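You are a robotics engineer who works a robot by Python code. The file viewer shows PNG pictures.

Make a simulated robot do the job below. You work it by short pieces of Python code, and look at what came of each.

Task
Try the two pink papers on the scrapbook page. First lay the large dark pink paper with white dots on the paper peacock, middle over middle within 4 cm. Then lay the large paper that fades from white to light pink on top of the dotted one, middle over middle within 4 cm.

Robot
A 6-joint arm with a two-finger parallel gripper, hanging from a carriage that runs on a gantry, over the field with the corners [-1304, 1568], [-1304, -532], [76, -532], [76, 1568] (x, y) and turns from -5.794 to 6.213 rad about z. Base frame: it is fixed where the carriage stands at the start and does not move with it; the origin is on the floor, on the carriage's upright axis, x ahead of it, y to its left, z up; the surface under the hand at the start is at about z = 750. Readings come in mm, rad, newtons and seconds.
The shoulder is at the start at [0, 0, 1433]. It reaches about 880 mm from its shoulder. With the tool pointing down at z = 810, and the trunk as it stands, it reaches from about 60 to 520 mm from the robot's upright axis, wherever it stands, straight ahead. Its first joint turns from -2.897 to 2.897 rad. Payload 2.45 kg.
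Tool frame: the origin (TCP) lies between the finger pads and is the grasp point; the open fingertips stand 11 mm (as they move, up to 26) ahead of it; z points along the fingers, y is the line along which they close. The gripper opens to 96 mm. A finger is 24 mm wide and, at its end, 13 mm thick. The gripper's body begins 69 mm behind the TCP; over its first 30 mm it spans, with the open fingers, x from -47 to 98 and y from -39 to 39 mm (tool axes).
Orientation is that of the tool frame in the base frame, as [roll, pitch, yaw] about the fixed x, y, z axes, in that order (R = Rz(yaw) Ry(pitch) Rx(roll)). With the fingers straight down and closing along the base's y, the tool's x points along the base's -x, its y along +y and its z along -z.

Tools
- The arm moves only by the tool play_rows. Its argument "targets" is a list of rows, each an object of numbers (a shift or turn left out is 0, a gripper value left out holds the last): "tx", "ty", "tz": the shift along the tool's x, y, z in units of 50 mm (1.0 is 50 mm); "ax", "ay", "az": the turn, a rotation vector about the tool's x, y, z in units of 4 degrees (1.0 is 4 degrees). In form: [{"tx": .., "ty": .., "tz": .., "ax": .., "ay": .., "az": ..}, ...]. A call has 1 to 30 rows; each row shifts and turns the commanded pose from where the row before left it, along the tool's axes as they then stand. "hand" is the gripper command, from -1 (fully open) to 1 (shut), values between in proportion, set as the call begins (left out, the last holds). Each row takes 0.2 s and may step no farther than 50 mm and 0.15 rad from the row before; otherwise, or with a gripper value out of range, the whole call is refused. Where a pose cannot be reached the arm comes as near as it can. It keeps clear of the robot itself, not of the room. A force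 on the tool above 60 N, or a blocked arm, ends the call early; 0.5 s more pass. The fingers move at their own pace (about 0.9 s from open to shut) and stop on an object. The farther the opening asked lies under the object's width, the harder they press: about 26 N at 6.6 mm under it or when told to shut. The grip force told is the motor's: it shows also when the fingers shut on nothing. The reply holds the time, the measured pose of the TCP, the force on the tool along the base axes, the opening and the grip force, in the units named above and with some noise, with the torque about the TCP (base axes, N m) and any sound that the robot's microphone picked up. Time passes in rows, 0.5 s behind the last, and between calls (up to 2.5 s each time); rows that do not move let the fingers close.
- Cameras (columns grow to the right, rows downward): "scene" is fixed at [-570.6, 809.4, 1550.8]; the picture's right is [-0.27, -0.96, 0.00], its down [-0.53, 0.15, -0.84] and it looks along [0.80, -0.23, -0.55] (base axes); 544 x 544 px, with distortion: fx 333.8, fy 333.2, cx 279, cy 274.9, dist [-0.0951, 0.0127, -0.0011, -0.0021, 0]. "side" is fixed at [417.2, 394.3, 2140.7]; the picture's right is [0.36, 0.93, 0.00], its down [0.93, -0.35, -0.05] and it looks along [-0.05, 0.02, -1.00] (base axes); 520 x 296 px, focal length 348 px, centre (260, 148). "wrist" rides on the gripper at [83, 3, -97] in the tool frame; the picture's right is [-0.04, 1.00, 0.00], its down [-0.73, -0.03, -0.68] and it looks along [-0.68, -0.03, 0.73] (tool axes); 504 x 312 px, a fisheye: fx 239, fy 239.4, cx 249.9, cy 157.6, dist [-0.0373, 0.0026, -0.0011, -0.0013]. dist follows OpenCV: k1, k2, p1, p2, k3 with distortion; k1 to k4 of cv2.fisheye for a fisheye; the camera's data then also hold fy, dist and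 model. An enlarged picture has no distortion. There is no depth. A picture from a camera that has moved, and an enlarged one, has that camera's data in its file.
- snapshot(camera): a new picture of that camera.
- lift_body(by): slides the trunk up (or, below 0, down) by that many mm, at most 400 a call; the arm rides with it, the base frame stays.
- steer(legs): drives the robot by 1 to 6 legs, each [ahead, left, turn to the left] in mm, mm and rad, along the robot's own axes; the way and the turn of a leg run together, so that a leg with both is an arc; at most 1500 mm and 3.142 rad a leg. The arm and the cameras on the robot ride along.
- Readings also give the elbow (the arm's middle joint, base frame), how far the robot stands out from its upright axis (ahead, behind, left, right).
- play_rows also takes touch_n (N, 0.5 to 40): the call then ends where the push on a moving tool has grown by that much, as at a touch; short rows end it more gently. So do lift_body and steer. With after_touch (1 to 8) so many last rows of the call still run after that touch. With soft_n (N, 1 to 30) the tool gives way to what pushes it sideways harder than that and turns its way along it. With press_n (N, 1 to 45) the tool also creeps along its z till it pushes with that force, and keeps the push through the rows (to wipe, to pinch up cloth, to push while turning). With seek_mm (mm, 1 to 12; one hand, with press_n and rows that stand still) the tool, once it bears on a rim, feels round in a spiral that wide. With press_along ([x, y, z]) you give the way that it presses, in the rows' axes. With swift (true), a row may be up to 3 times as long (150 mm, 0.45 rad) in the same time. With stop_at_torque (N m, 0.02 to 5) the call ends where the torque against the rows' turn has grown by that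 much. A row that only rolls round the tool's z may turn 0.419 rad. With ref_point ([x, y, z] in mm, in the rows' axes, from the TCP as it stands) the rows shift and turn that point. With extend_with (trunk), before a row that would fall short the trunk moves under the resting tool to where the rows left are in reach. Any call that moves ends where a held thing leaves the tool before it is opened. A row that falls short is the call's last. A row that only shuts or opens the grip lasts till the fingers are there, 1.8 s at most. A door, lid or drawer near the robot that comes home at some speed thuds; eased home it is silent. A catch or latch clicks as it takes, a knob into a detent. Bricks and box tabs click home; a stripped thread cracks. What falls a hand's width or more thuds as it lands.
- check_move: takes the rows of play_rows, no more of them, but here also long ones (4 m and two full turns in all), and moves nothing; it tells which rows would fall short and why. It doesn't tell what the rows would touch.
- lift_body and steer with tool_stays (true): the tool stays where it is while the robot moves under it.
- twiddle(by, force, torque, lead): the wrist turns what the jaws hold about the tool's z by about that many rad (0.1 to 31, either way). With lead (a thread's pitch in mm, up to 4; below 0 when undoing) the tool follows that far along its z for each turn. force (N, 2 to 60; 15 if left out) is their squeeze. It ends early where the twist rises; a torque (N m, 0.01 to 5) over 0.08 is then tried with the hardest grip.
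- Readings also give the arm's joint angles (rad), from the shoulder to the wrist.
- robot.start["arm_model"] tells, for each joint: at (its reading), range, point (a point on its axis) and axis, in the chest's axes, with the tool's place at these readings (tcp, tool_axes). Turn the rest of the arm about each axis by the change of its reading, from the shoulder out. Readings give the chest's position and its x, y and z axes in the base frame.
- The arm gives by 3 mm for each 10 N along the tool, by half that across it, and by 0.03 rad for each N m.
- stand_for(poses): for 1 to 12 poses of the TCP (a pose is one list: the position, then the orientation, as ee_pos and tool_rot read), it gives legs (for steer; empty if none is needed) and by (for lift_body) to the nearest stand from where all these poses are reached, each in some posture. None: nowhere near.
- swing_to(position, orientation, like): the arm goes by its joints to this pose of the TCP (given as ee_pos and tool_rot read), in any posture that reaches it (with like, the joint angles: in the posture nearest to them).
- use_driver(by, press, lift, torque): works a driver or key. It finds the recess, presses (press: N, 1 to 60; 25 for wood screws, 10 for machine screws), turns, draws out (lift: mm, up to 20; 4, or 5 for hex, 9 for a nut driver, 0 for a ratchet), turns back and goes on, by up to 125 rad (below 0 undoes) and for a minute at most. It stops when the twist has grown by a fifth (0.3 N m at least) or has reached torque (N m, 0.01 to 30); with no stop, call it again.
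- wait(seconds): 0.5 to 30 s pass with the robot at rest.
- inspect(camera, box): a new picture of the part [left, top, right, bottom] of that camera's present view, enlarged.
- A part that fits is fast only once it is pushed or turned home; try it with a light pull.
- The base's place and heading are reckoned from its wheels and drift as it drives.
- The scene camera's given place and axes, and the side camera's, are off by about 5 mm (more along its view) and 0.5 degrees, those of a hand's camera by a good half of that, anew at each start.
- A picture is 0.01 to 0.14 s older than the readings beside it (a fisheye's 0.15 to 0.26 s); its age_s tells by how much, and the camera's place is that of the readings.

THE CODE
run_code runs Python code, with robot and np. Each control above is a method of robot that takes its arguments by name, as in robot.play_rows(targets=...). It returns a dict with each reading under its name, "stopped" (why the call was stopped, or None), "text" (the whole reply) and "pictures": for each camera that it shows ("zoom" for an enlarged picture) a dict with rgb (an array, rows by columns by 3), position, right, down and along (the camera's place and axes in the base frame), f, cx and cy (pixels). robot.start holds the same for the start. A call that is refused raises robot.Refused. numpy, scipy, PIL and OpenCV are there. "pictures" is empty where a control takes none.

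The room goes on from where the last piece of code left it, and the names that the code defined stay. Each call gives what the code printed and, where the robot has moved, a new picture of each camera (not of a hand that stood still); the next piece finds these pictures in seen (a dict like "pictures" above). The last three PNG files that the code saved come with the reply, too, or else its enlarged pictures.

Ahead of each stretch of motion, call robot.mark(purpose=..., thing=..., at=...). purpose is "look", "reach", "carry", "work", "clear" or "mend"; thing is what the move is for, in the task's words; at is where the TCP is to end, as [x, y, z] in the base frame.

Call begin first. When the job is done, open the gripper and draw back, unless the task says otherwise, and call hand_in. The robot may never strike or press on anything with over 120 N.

Request:
begin()

```text
The code runs in /workdir/runs/start0.
time: 0.0
ee_pos: [457.1, 233.1, 1027.2]
tool_rot: [3.141, 0.001, -3.142]
contact_force: [1.0, 0.1, 0.5]
ft_torque: [0.03, 0.02, 0.0]
width: 96.1
grasp_force: 0.0
joint angles: [-0.469, 0.569, 0.0, 1.429, 0.0, -1.998, 0.469]
elbow: [196.4, 98.4, 1151.1]
trunk travel left (down, up): [-467.0, 135.0]
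robot x, y, heading: [0.9, 0.2, 0.001]
stands out: [509.0, 95.0, 301.0, 94.0]
chest position: [0.6, -0.7, 1432.7]
chest axes: [[1.0, 0.0, 0.0], [0.0, 1.0, 0.0], [0.0, 0.0, 1.0]]
at 0 s; pictures: scene, wrist, side
```

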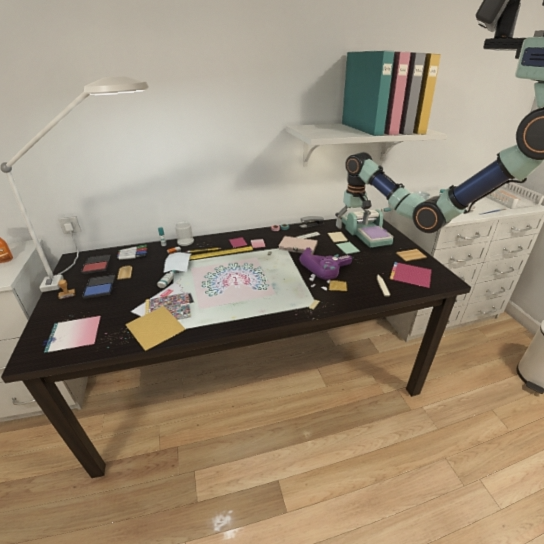

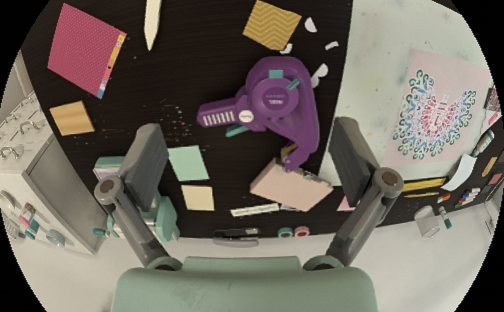

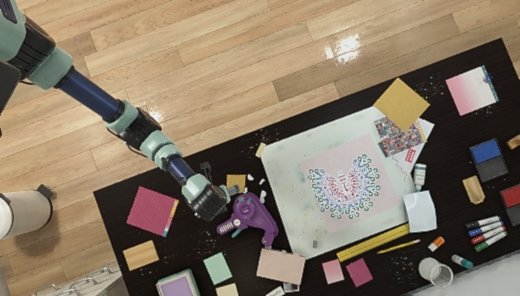

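```python
print(robot.start.keys())
print(robot.start['arm_model'])
for k,p in robot.start['pictures'].items():
    print(k,{a:(b if a!='rgb' else b.shape) for a,b in p.items()})
from PIL import Image
Z={}
for n,(c,b) in {'a':('side',[110,165,200,255]),'b':('side',[425,45,515,135]),'c':('side',[280,120,410,250])}.items():
    r=robot.inspect(camera=c,box=b)
    Z[n]=r['pictures']['zoom']
    print({a:(b if a!='rgb' else b.shape) for a,b in Z[n].items()})
    Image.fromarray(Z[n]['rgb']).save(n+'.png')
```

```text
dict_keys(['stopped', 'text', 'time', 'ee_pos', 'tool_rot', 'contact_force', 'ft_torque', 'width', 'grasp_force', 'joint angles', 'elbow', 'trunk travel left (down, up)', 'robot x, y, heading', 'stands out', 'chest position', 'chest axes', 'pictures', 'arm_model'])
{'at': [-0.46897, 0.56845, 0.0, 1.42977, 0.0, -1.99823, 0.46897], 'range': [[-2.86234, 2.86234], [-1.15192, 2.16421], [0.0, 0.0], [0.03491, 2.56563], [-2.86234, 2.86234], [-2.00713, 0.95993], [-3.00197, 3.00197]], 'point': [[0.0, 0.0, 100.9], [0.0, 0.0, 0.0], [51.0, 25.8, -89.5], [197.4, 100.0, -278.7], [289.9, 146.9, -271.5], [457.7, 231.9, -185.8], [457.7, 231.9, -255.8]], 'axis': [[0.0, 0.0, -1.0], [0.452, -0.892, 0.0], [0.0, 0.0, 0.0], [0.452, -0.892, 0.0], [0.8118, 0.4113, 0.4146], [0.452, -0.892, 0.0001], [0.0001, 0.0, -1.0]], 'slides': [False, False, False, False, False, False, False], 'tcp': [457.7, 231.9, -407.4], 'tool_axes': [[-1.0, 0.0001, -0.0001], [0.0001, 1.0, 0.0], [0.0001, 0.0, -1.0]]}
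scene {'position': array([-570.6,  809.4, 1550.8]), 'right': array([-0.2731, -0.962 ,  0.    ]), 'down': array([-0.5289,  0.1502, -0.8353]), 'along': array([ 0.8035, -0.2282, -0.5498]), 'f': 333.8, 'cx': 279.0, 'cy': 274.9, 'fy': 333.2, 'dist': array([-0.0951,  0.0127, -0.0011, -0.0021,  0.    ]), 'model': 'radial', 'age_s': 0.112, 'rgb': (544, 544, 3)}
wrist {'position': array([ 373.7,  235. , 1123.9]), 'right': array([0.0385, 0.9993, 0.0011]), 'down': array([ 0.7337, -0.0291,  0.6789]), 'along': array([ 0.6784, -0.0253, -0.7343]), 'f': 239.0, 'cx': 249.9, 'cy': 157.6, 'fy': 239.4, 'dist': array([-0.0373,  0.0026, -0.0011, -0.0013]), 'model': 'fisheye', 'age_s': 0.232, 'rgb': (312, 504, 3)}
side {'position': array([ 417.2,  394.3, 2140.7]), 'right': array([0.3554, 0.9347, 0.    ]), 'down': array([ 0.9335, -0.355 , -0.0506]), 'along': array([-0.0473,  0.018 , -0.9987]), 'f': 348.4, 'cx': 260.0, 'cy': 148.0, 'age_s': 0.092, 'rgb': (296, 520, 3)}
{'position': array([ 417.2,  394.3, 2140.7]), 'right': array([0.3554, 0.9347, 0.    ]), 'down': array([ 0.9335, -0.355 , -0.0506]), 'along': array([-0.0473,  0.018 , -0.9987]), 'f': 1145.8, 'cx': 605.3, 'cy': -55.9, 'age_s': 0.092, 'rgb': (296, 520, 3)}
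{'position': array([ 417.2,  394.3, 2140.7]), 'right': array([0.3554, 0.9347, 0.    ]), 'down': array([ 0.9335, -0.355 , -0.0506]), 'along': array([-0.0473,  0.018 , -0.9987]), 'f': 1145.8, 'cx': -335.1, 'cy': 338.8, 'age_s': 0.092, 'rgb': (296, 520, 3)}
{'position': array([ 417.2,  394.3, 2140.7]), 'right': array([0.3554, 0.9347, 0.    ]), 'down': array([ 0.9335, -0.355 , -0.0506]), 'along': array([-0.0473,  0.018 , -0.9987]), 'f': 793.2, 'cx': 66.5, 'cy': 63.8, 'age_s': 0.092, 'rgb': (296, 520, 3)}
at 0 s; pictures: a.png, b.png, c.png
```

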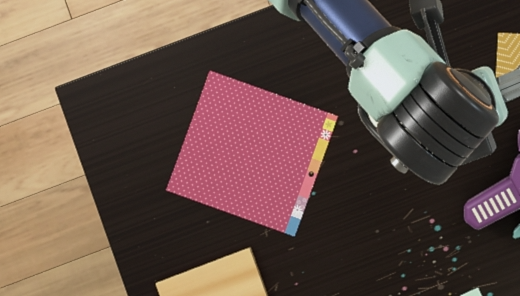

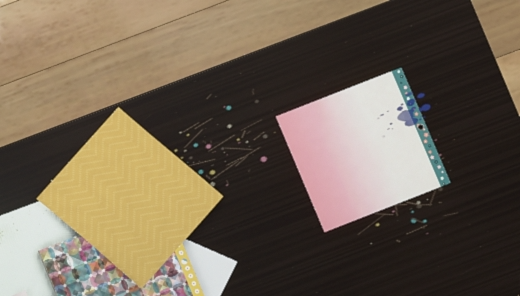

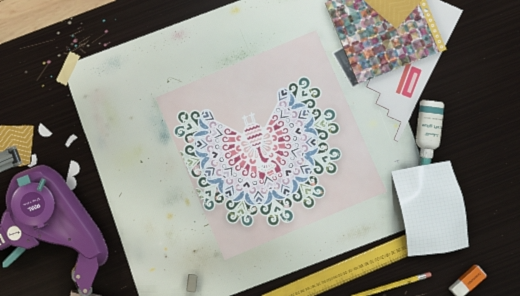

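```python
for n,(c,b) in {'d':('scene',[365,230,475,340]),'e':('scene',[0,280,120,400]),'f':('scene',[150,210,320,380])}.items():
    r=robot.inspect(camera=c,box=b)
    Z[n]=r['pictures']['zoom']
    print({a:(b if a!='rgb' else b.shape) for a,b in Z[n].items()})
    Image.fromarray(Z[n]['rgb']).resize((1088,1088),Image.LANCZOS).save(n+'.png')
```

```text
{'position': array([-570.6,  809.4, 1550.8]), 'right': array([-0.2731, -0.962 ,  0.    ]), 'down': array([-0.5289,  0.1502, -0.8353]), 'along': array([ 0.8035, -0.2282, -0.5498]), 'f': 1540.0, 'cx': -400.2, 'cy': 222.3, 'age_s': 0.112, 'rgb': (544, 544, 3)}
{'position': array([-570.6,  809.4, 1550.8]), 'right': array([-0.2731, -0.962 ,  0.    ]), 'down': array([-0.5289,  0.1502, -0.8353]), 'along': array([ 0.8035, -0.2282, -0.5498]), 'f': 1297.1, 'cx': 1173.7, 'cy': -3.4, 'age_s': 0.112, 'rgb': (544, 544, 3)}
{'position': array([-570.6,  809.4, 1550.8]), 'right': array([-0.2731, -0.962 ,  0.    ]), 'down': array([-0.5289,  0.1502, -0.8353]), 'along': array([ 0.8035, -0.2282, -0.5498]), 'f': 1044.7, 'cx': 413.0, 'cy': 206.3, 'age_s': 0.112, 'rgb': (544, 544, 3)}
at 0 s; pictures: d.png, e.png, f.png
```

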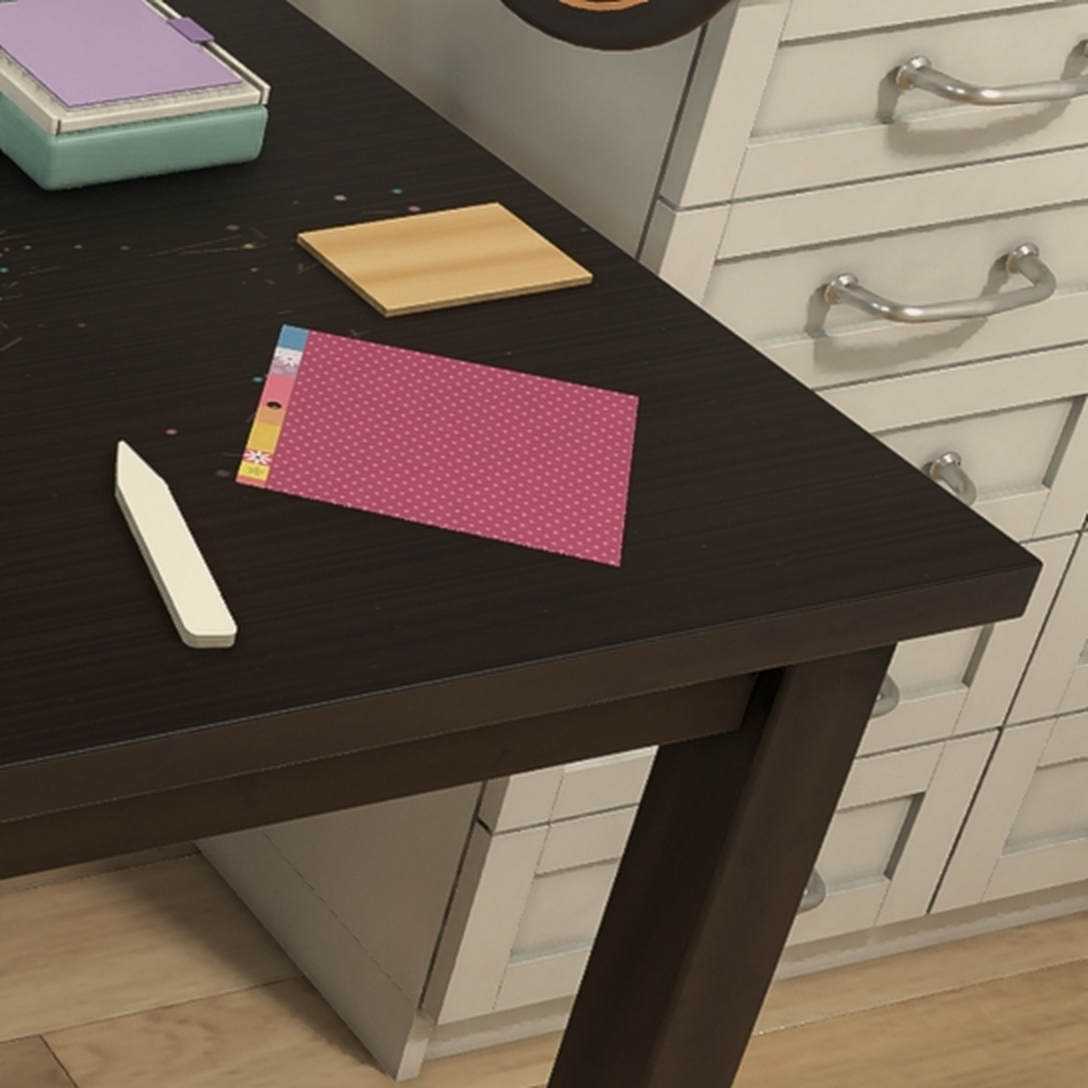

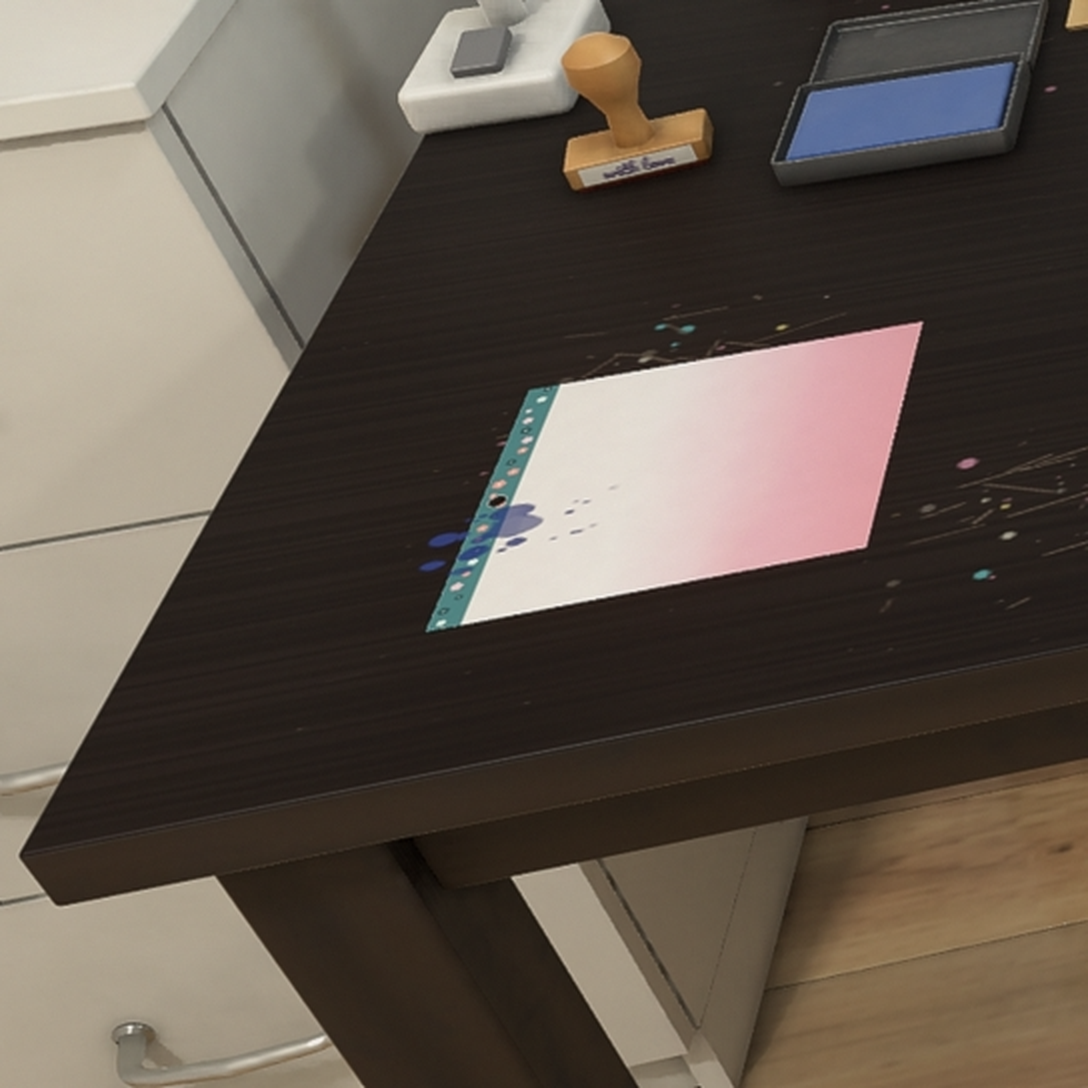

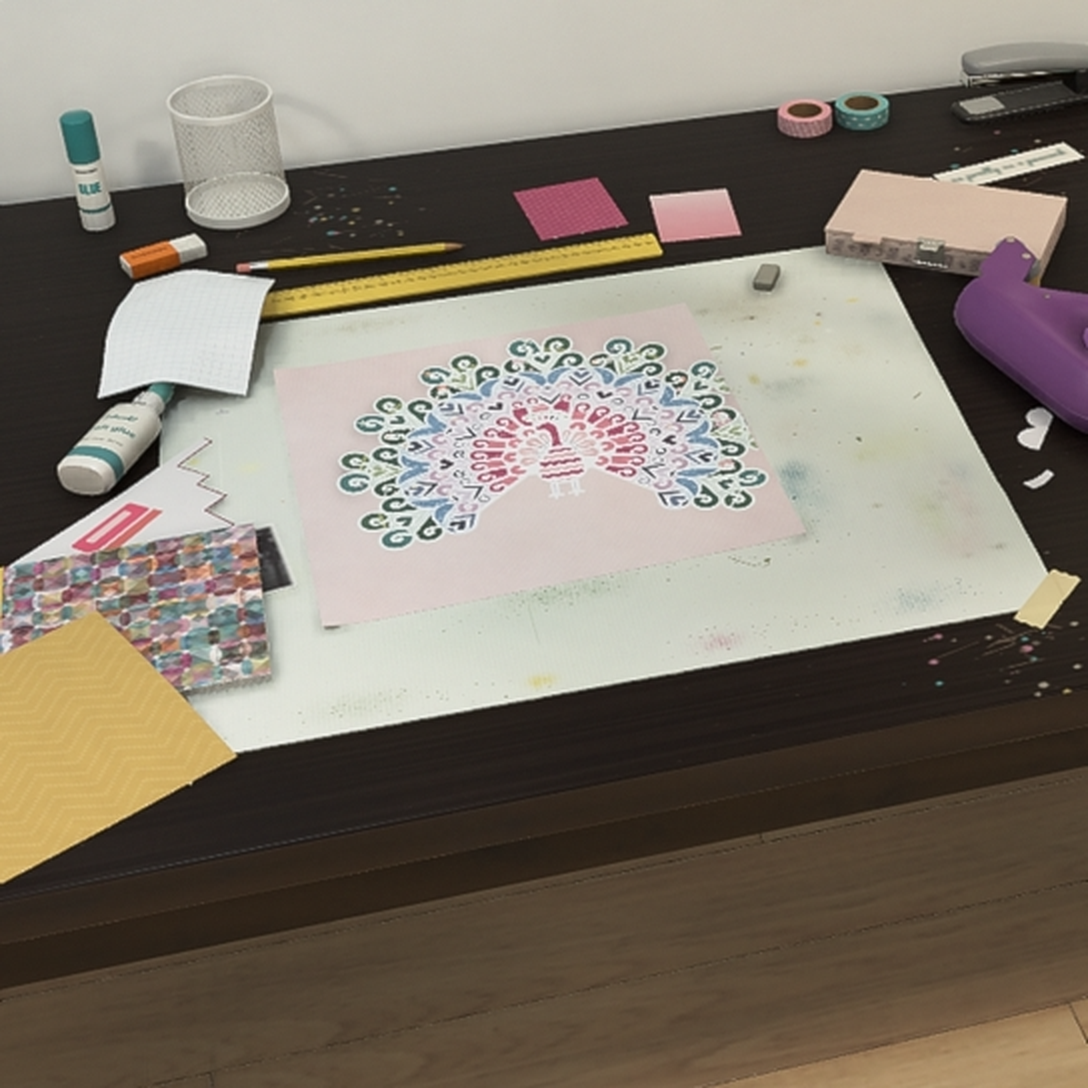

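```python
import cv2
from scipy.spatial.transform import Rotation as Rot
np.set_printoptions(precision=1,suppress=True)
def ray(p,u,v):
    f=p['f'];fy=p.get('fy',f)
    if 'dist' in p:
        K=np.array([[f,0,p['cx']],[0,fy,p['cy']],[0,0,1.]])
        pt=np.array([[[u,v]]],float)
        if p['model']=='fisheye': x,y=cv2.fisheye.undistortPoints(pt,K,np.array(p['dist'],float))[0,0]
        else: x,y=cv2.undistortPoints(pt,K,np.array(p['dist'],float))[0,0]
    else: x,y=(u-p['cx'])/f,(v-p['cy'])/fy
    d=p['along']+x*p['right']+y*p['down']
    return np.array(p['position'],float),d/np.linalg.norm(d)
def onz(p,u,v,z=750):
    o,d=ray(p,u,v);return o+d*(z-o[2])/d[2]
def tri(*rs):
    A=np.zeros((3,3));b=np.zeros(3)
    for o,d in rs:
        M=np.eye(3)-np.outer(d,d);A+=M;b+=M@o
    x=np.linalg.solve(A,b)
    return x,[round(float(np.linalg.norm(np.cross(x-o,d))),1) for o,d in rs]
def proj(p,X):
    X=np.array(X,float)-p['position']
    c=np.array([X@p['right'],X@p['down'],X@p['along']])
    f=p['f'];fy=p.get('fy',f)
    K=np.array([[f,0,p['cx']],[0,fy,p['cy']],[0,0,1.]])
    if 'dist' in p:
        if p['model']=='fisheye': return cv2.fisheye.projectPoints(c.reshape(1,1,3),np.zeros(3),np.zeros(3),K,np.array(p['dist'],float))[0].ravel()
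        return cv2.projectPoints(c.reshape(1,1,3),np.zeros(3),np.zeros(3),K,np.array(p['dist'],float))[0].ravel()
    return np.array([f*c[0]/c[2]+p['cx'],fy*c[1]/c[2]+p['cy']])
A_side=[(209.5,71),(338,116.5),(295,236.5),(166,189.5)]
A_sc=[(620,565),(236,482),(284,324),(638,397)]
for s,c in zip(A_side,A_sc):
    print('A',onz(Z['a'],*s),onz(Z['d'],c[0]/2,c[1]/2),tri(ray(Z['a'],*s),ray(Z['d'],c[0]/2,c[1]/2)))
print('corner',onz(Z['a'],55,88),onz(Z['d'],1042/2,563/2),tri(ray(Z['a'],55,88),ray(Z['d'],521,281.5)))
print('edge',onz(Z['a'],270,6),onz(Z['d'],0,765/2))
B_side=[(275.5,116),(401,68),(450.5,183),(324.5,232)]
B_sc=[(867,547),(426,631),(528,389),(923,321)]
for s,c in zip(B_side,B_sc):
    print('B',onz(Z['b'],*s),onz(Z['e'],c[0]/2,c[1]/2),tri(ray(Z['b'],*s),ray(Z['e'],c[0]/2,c[1]/2)))
print('corner',onz(Z['e'],10,427),onz(Z['e'],544,648/2),onz(Z['b'],0,147),onz(Z['b'],390,0))
for s in [(154,96),(319,32),(386,193),(222,258)]: print('page',onz(Z['c'],*s))
for s in [(806,535),(323,626),(274,368),(686,303)]: print('page',onz(Z['f'],s[0]/2,s[1]/2))
w=robot.start['pictures']['wrist']
for s in [(64,3),(127,34),(101,98),(47,65)]: print('Aw',onz(w,*s))
for n,(c,b) in {'g':('wrist',[20,0,180,110]),'h':('side',[300,145,390,225]),'i':('wrist',[80,100,420,312])}.items():
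    r=robot.inspect(camera=c,box=b)
    Z[n]=r['pictures']['zoom']
    im=Image.fromarray(Z[n]['rgb']);im.resize((im.width*2,im.height*2),Image.LANCZOS).save(n+'.png')
```

```text
A [324.9 -82.3 750. ] [ 332.5 -106.2  750. ] (array([321.5, -85.2, 761. ]), [7.4, 7.4])
A [431.4  44.  750. ] [437.9  22.7 750. ] (array([427.6,  39.8, 759.5]), [7.4, 7.4])
A [547.4 -53.5 750. ] [556.9 -77.6 750. ] (array([542.6, -56.9, 761.2]), [7.7, 7.7])
A [ 439.8 -179.3  750. ] [ 449.8 -204.5  750. ] (array([ 435.7, -181.1,  761.8]), [7.2, 7.2])
corner [ 277.8 -263.6  750. ] [ 282.3 -288.6  750. ] (array([ 274. , -266.6,  758.8]), [7.8, 7.8])
edge [277.1  12.8 750. ] [281.5 227.6 750. ]
B [ 361.8 1217.2  750. ] [ 360.3 1197.5  750. ] (array([ 361.4, 1205. ,  753.9]), [8.5, 8.5])
B [ 361.4 1384.2  750. ] [ 358.1 1362.1  750. ] (array([ 361.6, 1371.5,  752.3]), [9.0, 9.0])
B [ 514.6 1385.8  750. ] [ 510.6 1364.4  750. ] (array([ 513.9, 1373.2,  752.7]), [8.7, 8.7])
B [ 515.5 1218.6  750. ] [ 512.8 1199.2  750. ] (array([ 514.4, 1206.7,  753.6]), [8.4, 8.4])
corner [ 274.8 1472.4  750. ] [ 274.4 1100.7  750. ] [277.3 887.  750. ] [ 278.1 1404.4  750. ]
page [458.6 542.6 750. ]
page [456.8 854.5 750. ]
page [759.6 859.3 750. ]
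page [762.3 551.5 750. ]
page [466.1 528.3 750. ]
page [457.3 833.  750. ]
page [764.6 843.6 750. ]
page [773.9 537.8 750. ]
Aw [ 323.7 -101.   750. ]
Aw [429.3  27.  750. ]
Aw [544.  -71.6 750. ]
Aw [ 435.  -198.1  750. ]
at 0 s; pictures: g.png, h.png, i.png
```

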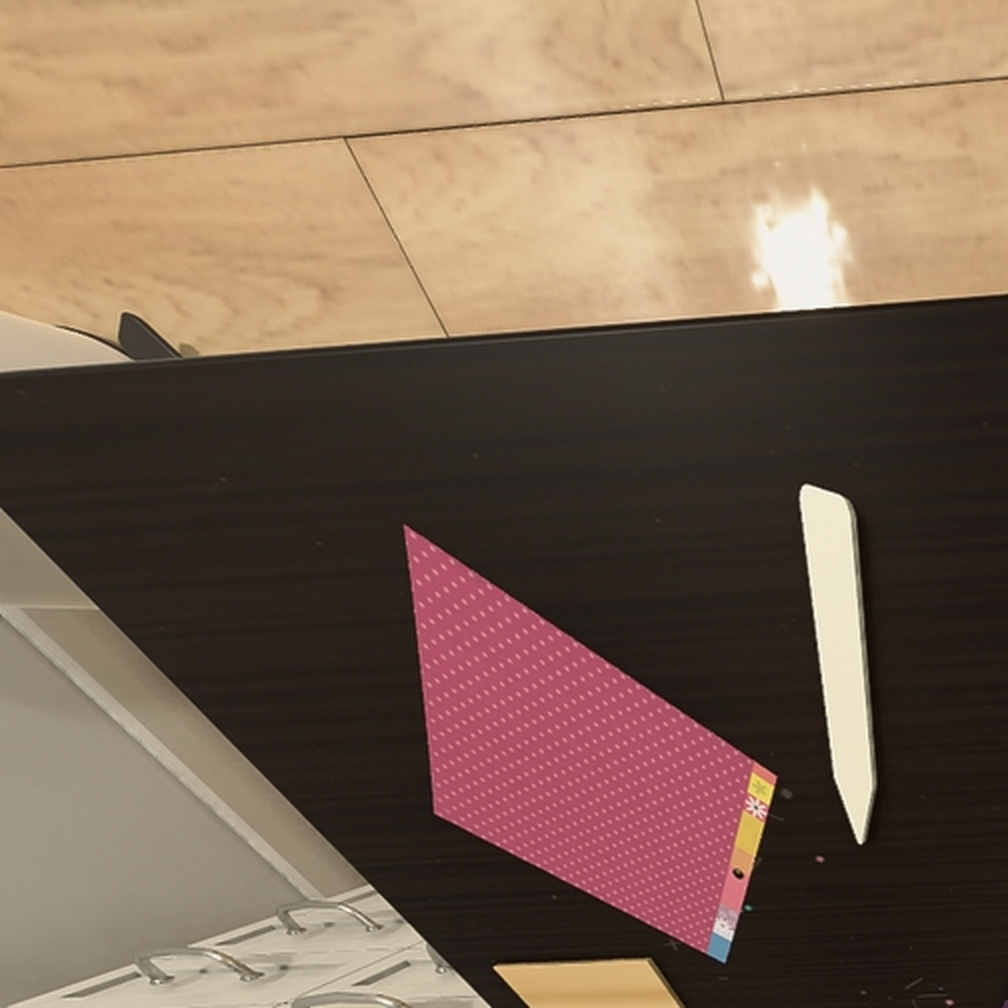

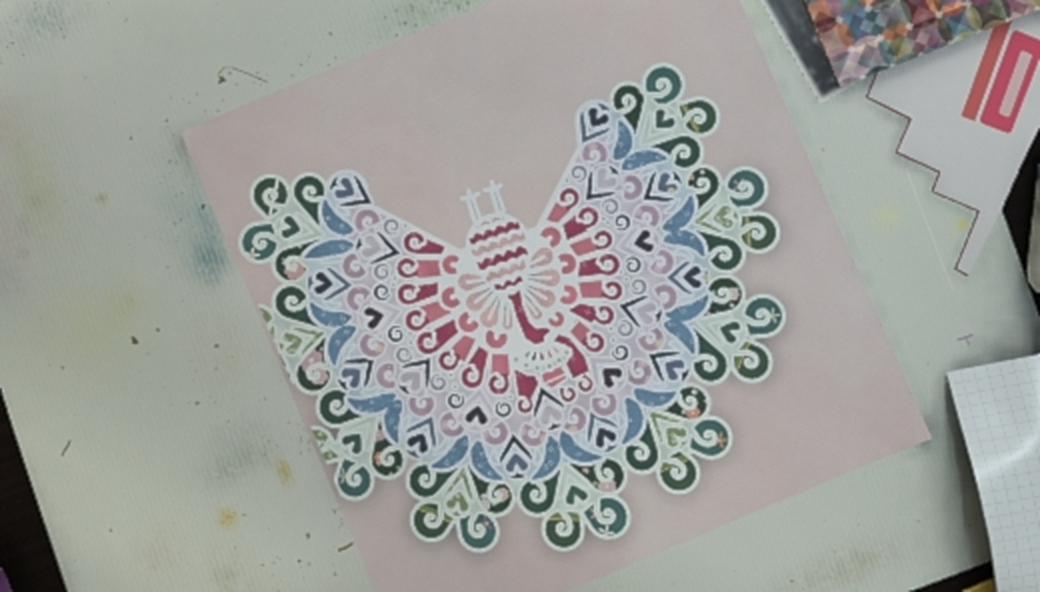

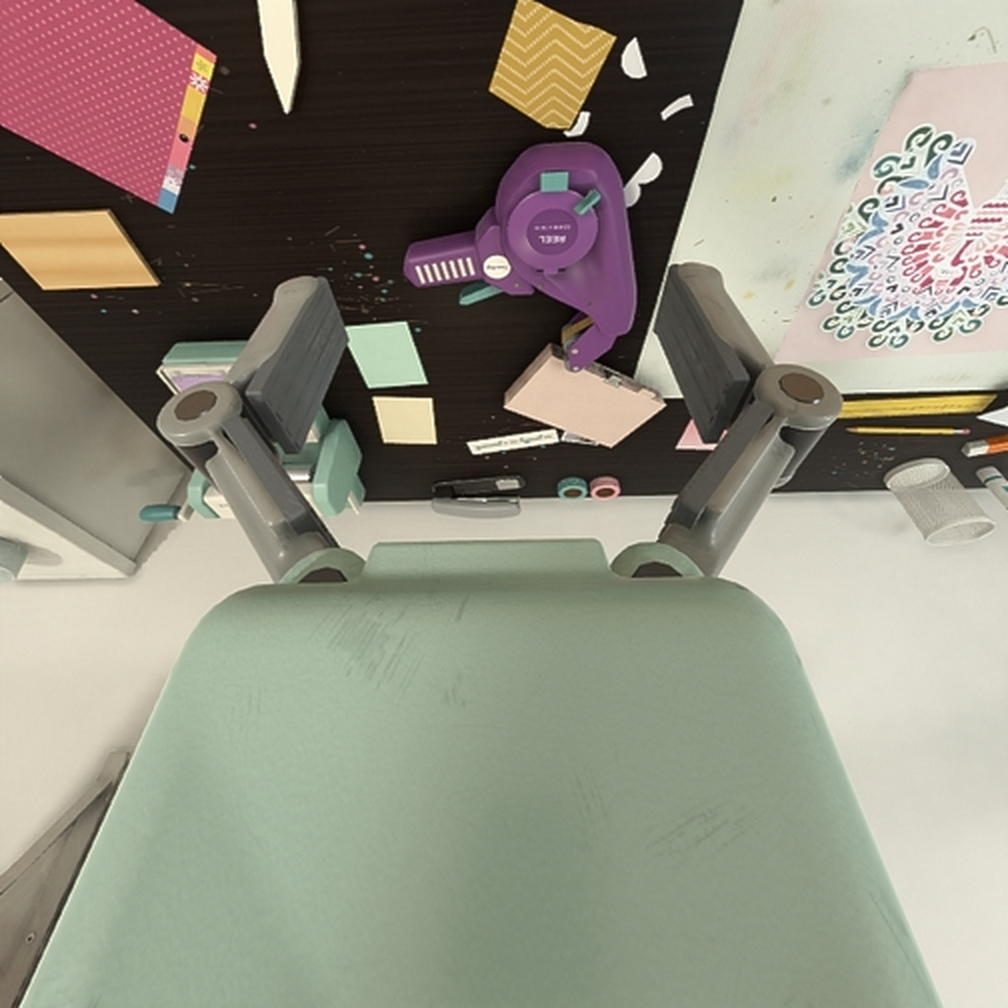

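```python
AM=robot.start['arm_model']
q0=np.array(AM['at']);RNG=np.array(AM['range']);PT=np.array(AM['point']);AX=np.array(AM['axis'])
J=[0,1,3,4,5,6]
def fk(q,full=False):
    R=np.eye(3);t=np.zeros(3);pts=[];axs=[]
    for i in J:
        a=AX[i]/np.linalg.norm(AX[i])
        pts.append(R@PT[i]+t);axs.append(R@a)
        Ri=Rot.from_rotvec(a*(q[i]-q0[i])).as_matrix()
        t=t+R@(PT[i]-Ri@PT[i]);R=R@Ri
    p=R@np.array(AM['tcp'])+t;Rt=R@np.array(AM['tool_axes']).T
    return (p,Rt,np.array(pts),np.array(axs)) if full else (p,Rt)
def ik(p,R,q):
    q=np.array(q,float)
    for it in range(60):
        pp,RR,pts,axs=fk(q,True)
        e=np.r_[(p-pp)/300,Rot.from_matrix(R@RR.T).as_rotvec()]
        if np.linalg.norm(e)<1e-4:break
        Jm=np.vstack([np.cross(axs,pp-pts).T/300,axs.T])
        dq=np.linalg.solve(Jm.T@Jm+1e-4*np.eye(6),Jm.T@e)
        q[J]+=dq*min(1,0.3/np.abs(dq).max())
    return q,np.linalg.norm(e)
Rdown=np.diag([-1.,1,-1])
def Rz(d):return Rot.from_euler('z',d,degrees=True).as_matrix()
def Ry(d):return Rot.from_euler('y',d,degrees=True).as_matrix()
def Rside(tilt,s):
    # fingers along +x, tilted down by tilt; camera (tool x) toward s*Y
    R=np.array([[0,s,0],[0,0,s],[1,0,0]],float).T
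    return Ry(tilt)@R
def slerp(R0,R1,t):return Rot.from_rotvec(Rot.from_matrix(R1@R0.T).as_rotvec()*t).as_matrix()@R0
Ag=np.array([onz(Z['g'],u/2,v/2) for u,v in [(403.5,523),(777,776),(725,963),(434,813)]])
print(Ag,Ag.mean(0),[np.linalg.norm(Ag[i]-Ag[i-1]) for i in range(4)])
print('ang',[np.degrees(np.arctan2(*(Ag[i]-Ag[i-1])[1::-1])) for i in range(4)])
print('edge',onz(Z['g'],0,372/2),onz(Z['g'],450/2,336/2),onz(Z['g'],504,295/2))
print('folder',onz(Z['g'],402,243),onz(Z['g'],431,422))
def test(ch,s,verbose=False):
    keys=[((433,-86,830),Rz(-39.5)@Rdown),((433,-86,761),Rz(-39.5)@Rdown),((312,-86,761),Rdown),((300,-86,800),Rdown),((200,-86,790),slerp(Rdown,Rside(0,s),.6)),((190,-86,750),Rside(0,s)),((243,-86,750),Rside(0,s)),((243,-86,880),Rside(0,s))]
    q=q0.copy();m=9;tot=0;mx=0
    q,e=ik(np.array(keys[0][0])-ch,keys[0][1],q)
    for (p0,R0),(p1,R1) in zip(keys,keys[1:]):
        for t in np.linspace(0,1,9)[1:]:
            qn,e=ik(np.array(p0)*(1-t)+np.array(p1)*t-ch,slerp(R0,R1,t),q)
            if e>1e-3:return None
            tot+=np.abs(qn-q).sum();mx=max(mx,np.abs(qn-q).max());q=qn
            m=min(m,np.minimum(q-RNG[:,0],RNG[:,1]-q)[J].min())
        if verbose:print(p1,np.round(q,2).tolist(),fk(q,True)[2][2]+ch)
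    return round(m,2),round(tot,1),round(mx,2)
for cx in (0,-60,-120):
  for cy in (-200,-320,-420):
    for dz in (-120,-180):
        print(cx,cy,dz,[test(np.array([cx,cy,1433+dz]),s) for s in (1,-1)])
```

```text
[[ 321.6 -101.9  750. ]
 [ 428.8   26.4  750. ]
 [ 547.   -72.   750. ]
 [ 440.  -200.5  750. ]] [434.3 -87.  750. ] [np.float64(154.06902674031537), np.float64(167.23389470876324), np.float64(153.7820817146159), np.float64(167.25694623416055)]
ang [np.float64(140.20018209554954), np.float64(50.129252884773535), np.float64(-39.791188789598046), np.float64(-129.7724404233182)]
edge [ 274.5 -230.6  750. ] [273.4 -33.8 750. ] [272.9 196.2 750. ]
folder [317.8  93.4 750. ] [468.3  64.1 750. ]
0 -200 -120 [(np.float64(-0.84), np.float64(16.6), np.float64(1.02)), (np.float64(0.11), np.float64(9.8), np.float64(0.15))]
0 -200 -180 [(np.float64(-0.64), np.float64(16.0), np.float64(0.88)), (np.float64(-0.09), np.float64(9.4), np.float64(0.15))]
0 -320 -120 [(np.float64(-0.77), np.float64(14.0), np.float64(0.4)), (np.float64(0.13), np.float64(8.3), np.float64(0.13))]
0 -320 -180 [(np.float64(-0.53), np.float64(13.2), np.float64(0.36)), (np.float64(-0.06), np.float64(8.1), np.float64(0.14))]
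0 -420 -120 [(np.float64(-0.9), np.float64(14.5), np.float64(0.32)), (np.float64(0.19), np.float64(9.2), np.float64(0.21))]
0 -420 -180 [(np.float64(-0.55), np.float64(12.5), np.float64(0.27)), (np.float64(0.02), np.float64(8.0), np.float64(0.14))]
-60 -200 -120 [(np.float64(-0.9), np.float64(17.1), np.float64(0.7)), (np.float64(0.13), np.float64(10.5), np.float64(0.13))]
-60 -200 -180 [(np.float64(-0.68), np.float64(16.3), np.float64(0.59)), (np.float64(-0.06), np.float64(10.3), np.float64(0.13))]
-60 -320 -120 [(np.float64(-0.79), np.float64(15.0), np.float64(0.44)), (np.float64(0.18), np.float64(9.4), np.float64(0.13))]
-60 -320 -180 [(np.float64(-0.54), np.float64(13.7), np.float64(0.38)), (np.float64(-0.0), np.float64(8.9), np.float64(0.14))]
-60 -420 -120 [None, None]
-60 -420 -180 [(np.float64(-0.57), np.float64(13.7), np.float64(0.3)), (np.float64(0.09), np.float64(9.1), np.float64(0.17))]
-120 -200 -120 [(np.float64(-1.0), np.float64(18.2), np.float64(1.09)), (np.float64(0.19), np.float64(12.2), np.float64(0.19))]
-120 -200 -180 [(np.float64(-0.75), np.float64(16.6), np.float64(0.68)), (np.float64(0.0), np.float64(11.4), np.float64(0.16))]
-120 -320 -120 [None, None]
-120 -320 -180 [(np.float64(-0.58), np.float64(15.2), np.float64(0.34)), (np.float64(0.07), np.float64(10.5), np.float64(0.24))]
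-120 -420 -120 [None, None]
-120 -420 -180 [None, None]
at 0 s; pictures: none, as the robot has not moved
```

```python
print(test(np.array([-20,-320,1433-120.]),-1,True))
qg=np.array([-1.4,0.5,0,0.5,1.5,-1.5,0.])
def chain(ch,keys,q,verbose=True):
    m=9
    for (p0,R0),(p1,R1) in zip(keys,keys[1:]):
        for t in np.linspace(0,1,9):
            q,e=ik(np.array(p0)*(1-t)+np.array(p1)*t-ch,slerp(R0,R1,t),q)
            if e>1e-3:print('unreach',p1,t);return q
            m=min(m,np.minimum(q-RNG[:,0],RNG[:,1]-q)[J].min())
        P=fk(q,True)[2]
        if verbose:print(np.array(p1),np.round(q,2).tolist(),'elbow',P[2]+ch,'wrist',P[4]+ch,'m',round(m,2))
    return q
ch=np.array([-20,-320,1313.]);s=-1
q=chain(ch,[((437,-87,907),Rdown),((433,-86,761),Rz(-39.5)@Rdown),((312,-86,761),Rdown),((190,-86,750),Rside(0,s)),((243,-86,750),Rside(0,s)),((243,-86,880),Rside(0,s))],q0.copy())
for cx in (-20,70):
    ch2=np.array([cx,436,1313.])
    chain(ch2,[((263+cx,670,880),Rside(0,s)),((550,670,830),Rside(20,s)),((550,670,780),Rside(25,s)),((550,670,785),Rside(45,s)),((480,670,850),Rside(50,s))],q)
# peacock outline
pts=[(240,243),(250,190),(268,175),(345,170),(493,180),(590,100),(663,63),(718,117),(768,185),(781,232),(786,317),(773,365),(733,437),(690,490),(630,522),(563,551),(477,553),(410,525),(345,497),(312,432),(262,310)]
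P=np.array([onz(Z['h'],u/2,v/2,752) for u,v in pts]);print(P.min(0),P.max(0),(P.min(0)+P.max(0))/2)
poly=[(240,243),(250,190),(268,175),(345,170),(372,203),(462,245),(465,190),(500,180),(538,225),(578,140),(590,100),(663,63),(718,117),(700,165),(768,185),(781,232),(745,270),(786,317),(773,365),(712,395),(733,437),(690,490),(630,480),(630,522),(563,551),(518,510),(477,553),(410,525),(405,475),(345,497),(312,432),(262,310),(275,275)]
Pp=np.array([onz(Z['h'],u/2,v/2,752)[:2] for u,v in poly],np.float32);M=cv2.moments(Pp);print('centroid',M['m10']/M['m00'],M['m01']/M['m00'],cv2.minAreaRect(Pp))
r=robot.inspect(camera='wrist',box=[370,30,504,180]);Z['j']=r['pictures']['zoom']
im=Image.fromarray(Z['j']['rgb']);im.resize((im.width*2,im.height*2),Image.LANCZOS).save('j.png')
```

```text
(433, -86, 761) [-0.48, 0.52, 0.0, 1.04, 0.0, -1.56, 1.17] [ 163.3 -225.3 1023. ]
(312, -86, 761) [-0.61, 0.18, 0.0, 1.54, 0.0, -1.73, 0.61] [  61.9 -262.3  971.5]
(300, -86, 800) [-0.63, 0.17, 0.0, 1.69, 0.0, -1.86, 0.63] [  56.4 -264.2  969.9]
(200, -86, 790) [-1.42, -0.09, 0.0, 1.62, -0.98, -1.75, 0.55] [ -19.1 -314.3  957.2]
(190, -86, 750) [-1.62, -0.08, 0.0, 1.02, -1.54, -1.61, 0.62] [ -20.4 -311.2  957.2]
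(243, -86, 750) [-1.4, -0.07, 0.0, 1.01, -1.67, -1.43, 0.63] [ -17.8 -307.9  957.3]
(243, -86, 880) [-1.4, -0.26, 0.0, 1.68, -1.6, -1.4, 0.15] [ -30.  -376.6  961.8]
(np.float64(0.15), np.float64(8.6), np.float64(0.13))
[433 -86 761] [-0.48, 0.52, 0.0, 1.04, 0.0, -1.56, 1.17] elbow [ 163.3 -225.3 1023. ] wrist [433.  -86.  982.6] m 0.0
[312 -86 761] [-0.61, 0.18, 0.0, 1.54, 0.0, -1.73, 0.61] elbow [  61.9 -262.3  971.5] wrist [312.  -86.  982.6] m 0.0
[190 -86 750] [-1.62, -0.08, 0.0, 1.02, -1.54, -1.61, 0.62] elbow [ -20.4 -311.2  957.2] wrist [-31.6 -86.  750. ] m 0.0
[243 -86 750] [-1.4, -0.07, 0.0, 1.01, -1.67, -1.43, 0.63] elbow [ -17.8 -307.9  957.3] wrist [ 21.4 -86.  750. ] m 0.0
[243 -86 880] [-1.4, -0.26, 0.0, 1.68, -1.6, -1.4, 0.15] elbow [ -30.  -376.6  961.8] wrist [ 21.4 -86.  880. ] m 0.0
[550 670 830] [-0.57, 0.29, 0.0, 1.15, -1.15, -0.59, -0.28] elbow [ 93.1 509.1 983.6] wrist [341.8 670.  905.8] m 0.61
[550 670 780] [-0.56, 0.35, 0.0, 0.94, -1.19, -0.55, -0.18] elbow [110.8 518.9 992.6] wrist [349.2 670.  873.7] m 0.61
[550 670 785] [-0.52, 0.41, 0.0, 1.08, -0.49, -0.83, -0.85] elbow [ 132.2  522.2 1003.1] wrist [393.3 670.  941.7] m 0.61
[480 670 850] [-0.58, 0.25, 0.0, 1.57, -0.38, -1.23, -0.97] elbow [ 83.6 503.8 979.4] wrist [ 337.6  670.  1019.8] m 0.61
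[550 670 830] [-0.71, 0.06, 0.0, 1.45, -1.12, -0.75, -0.29] elbow [113.6 473.5 961.8] wrist [341.8 670.  905.8] m 0.61
[550 670 780] [-0.7, 0.1, 0.0, 1.29, -1.11, -0.71, -0.24] elbow [125.  482.1 964.5] wrist [349.2 670.  873.7] m 0.61
[550 670 785] [-0.63, 0.17, 0.0, 1.43, -0.52, -0.98, -0.79] elbow [146.3 491.2 969.8] wrist [393.3 670.  941.7] m 0.61
[480 670 850] [-0.72, 0.05, 0.0, 1.83, -0.45, -1.34, -0.87] elbow [111.3 472.1 961.4] wrist [ 337.6  670.  1019.8] m 0.61
[500.4 550.4 752. ] [743.1 828.9 752. ] [621.7 689.6 752. ]
centroid 624.4961523208979 680.9828101943214 ((627.7691040039062, 685.0679931640625), (281.8458557128906, 235.23141479492188), 84.95498657226562)
at 0 s; pictures: j.png
```

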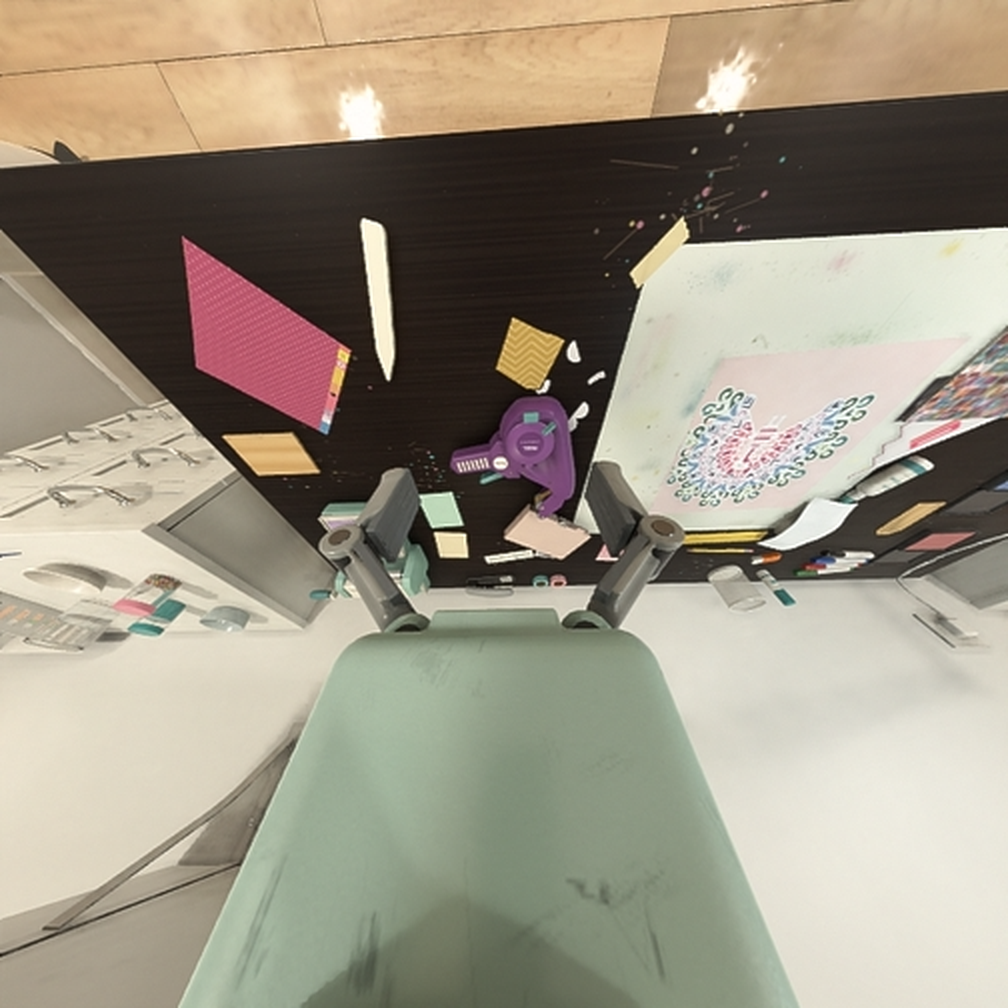

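```python
last=robot.start
def pose(r=None):
    r=r or last
    return np.array(r['ee_pos'],float),Rot.from_euler('xyz',r['tool_rot']).as_matrix()
def show(r):
    global last;last=r
    print({k:(np.round(r[k],3).tolist() if k!='stopped' else r[k]) for k in ('stopped','time','ee_pos','tool_rot','contact_force','ft_torque','width','grasp_force','joint angles','robot x, y, heading','chest position') if k in r})
    return r
def rows_from(poses):
    rows=[]
    for (p0,R0),(p1,R1) in zip(poses,poses[1:]):
        t=R0.T@(p1-p0)/50;a=np.degrees(Rot.from_matrix(R0.T@R1).as_rotvec())/4
        rows.append(dict(zip(('tx','ty','tz','ax','ay','az'),map(float,np.r_[t,a]))))
    return rows
def ease(t):
    t=np.clip(t,0,1);return t*t*(3-2*t)
def soft(t):return 0.65*ease(t)+0.35*np.clip(t,0,1)
def bez(P,t):
    P=[np.array(p,float) for p in P]
    while len(P)>1:P=[a*(1-t)+b*t for a,b in zip(P,P[1:])]
    return P[0]
def curve(P,R0,R1,n,r0=0,r1=1):
    return [(bez(P,soft(t)),slerp(R0,R1,soft((t-r0)/(r1-r0)))) for t in np.linspace(0,1,n+1)]
def zoom(n,c,b,k=2):
    Z[n]=robot.inspect(camera=c,box=b)['pictures']['zoom']
    im=Image.fromarray(Z[n]['rgb']);im.resize((im.width*k,im.height*k),Image.LANCZOS).save(n+'.png')
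    return Z[n]
cA=np.array([434,-85.,750])
# fingers 8 mm behind the paper's middle, so that they stay well on the table at the slide's end
pA=cA+Rz(-39.8)@np.array([8,0,0.])
robot.mark(purpose='reach',thing='large dark pink paper with white dots',at=[float(pA[0]),float(pA[1]),761])
show(robot.steer(legs=[[-15,-320,0]]))
if not last['stopped']:
    show(robot.lift_body(by=-120))
if not last['stopped']:
    p,R=pose()
    rows=rows_from(curve([p,pA+[0,0,80],pA+[0,0,26]],R,Rz(-39.8)@Rdown,8))
    print(robot.check_move(targets=rows)['text'])
    show(robot.play_rows(targets=rows))
```

```text
{'stopped': None, 'time': 2.3, 'ee_pos': [441.8, -83.0, 1025.8], 'tool_rot': [3.141, -0.001, -3.14], 'contact_force': [-1.4, -0.5, 0.8], 'ft_torque': [0.0, -0.01, -0.01], 'width': 96.1, 'grasp_force': 0.0, 'joint angles': [-0.469, 0.569, 0.0, 1.429, 0.0, -1.998, 0.469], 'robot x, y, heading': [-16.8, -315.7, 0.004], 'chest position': [-15.4, -316.5, 1434.5]}
{'stopped': None, 'time': 4.3, 'ee_pos': [442.1, -83.9, 906.8], 'tool_rot': [3.141, 0.001, -3.14], 'contact_force': [-0.1, 0.2, -1.4], 'ft_torque': [0.01, 0.01, -0.01], 'width': 96.1, 'grasp_force': 0.1, 'joint angles': [-0.469, 0.569, 0.0, 1.433, 0.0, -2.002, 0.469], 'robot x, y, heading': [-16.8, -316.2, 0.004], 'chest position': [-14.7, -317.6, 1313.4]}
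every row is in reach
{'stopped': None, 'time': 6.3, 'ee_pos': [441.5, -89.6, 775.2], 'tool_rot': [3.141, -0.002, 2.451], 'contact_force': [0.8, 0.4, -0.5], 'ft_torque': [-0.01, -0.02, 0.03], 'width': 96.1, 'grasp_force': 0.0, 'joint angles': [-0.459, 0.506, 0.0, 1.105, 0.002, -1.611, 1.154], 'robot x, y, heading': [-13.0, -319.4, 0.006], 'chest position': [-14.8, -317.7, 1313.4]}
at 6 s; pictures: scene, wrist, side
```

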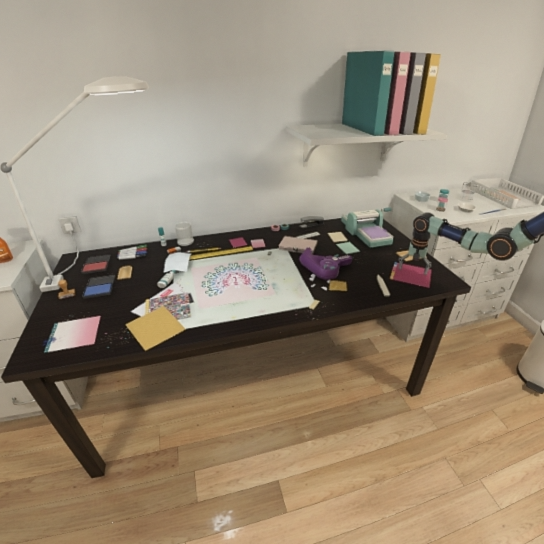

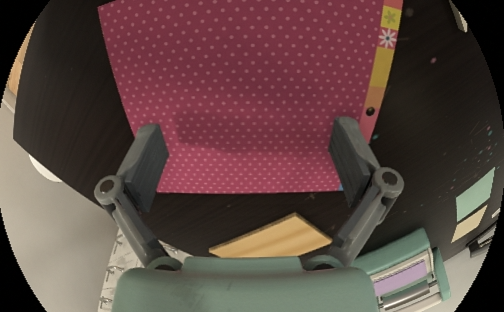

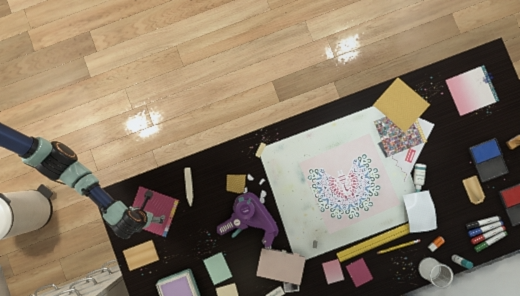

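```python
w=seen['wrist'];p,R=pose()
for s in [(98,7),(135,135),(401,8),(371,141),(160,192),(340,190)]:
    X=onz(w,*s);print(X,R.T@(X-p))
print('corner',onz(w,13,138))
zoom('k','scene',[375,215,465,305]);zoom('l','side',[110,175,200,245])
```

```text
[321.4 -96.4 750. ] [ 88.2 -81.7  25.3]
[ 392.8 -155.2  750. ] [ -4.3 -81.6  25.1]
[434.8  28.9 750. ] [80.7 87.1 25.4]
[509.5 -32.9 750. ] [-16.4  87.   25.2]
[ 441.  -194.7  750. ] [-66.6 -81.3  25. ]
[542.9 -77.  750. ] [-70.2  74.3  25.1]
corner [ 275.4 -276.5  750. ]
at 6 s; pictures: k.png, l.png
```

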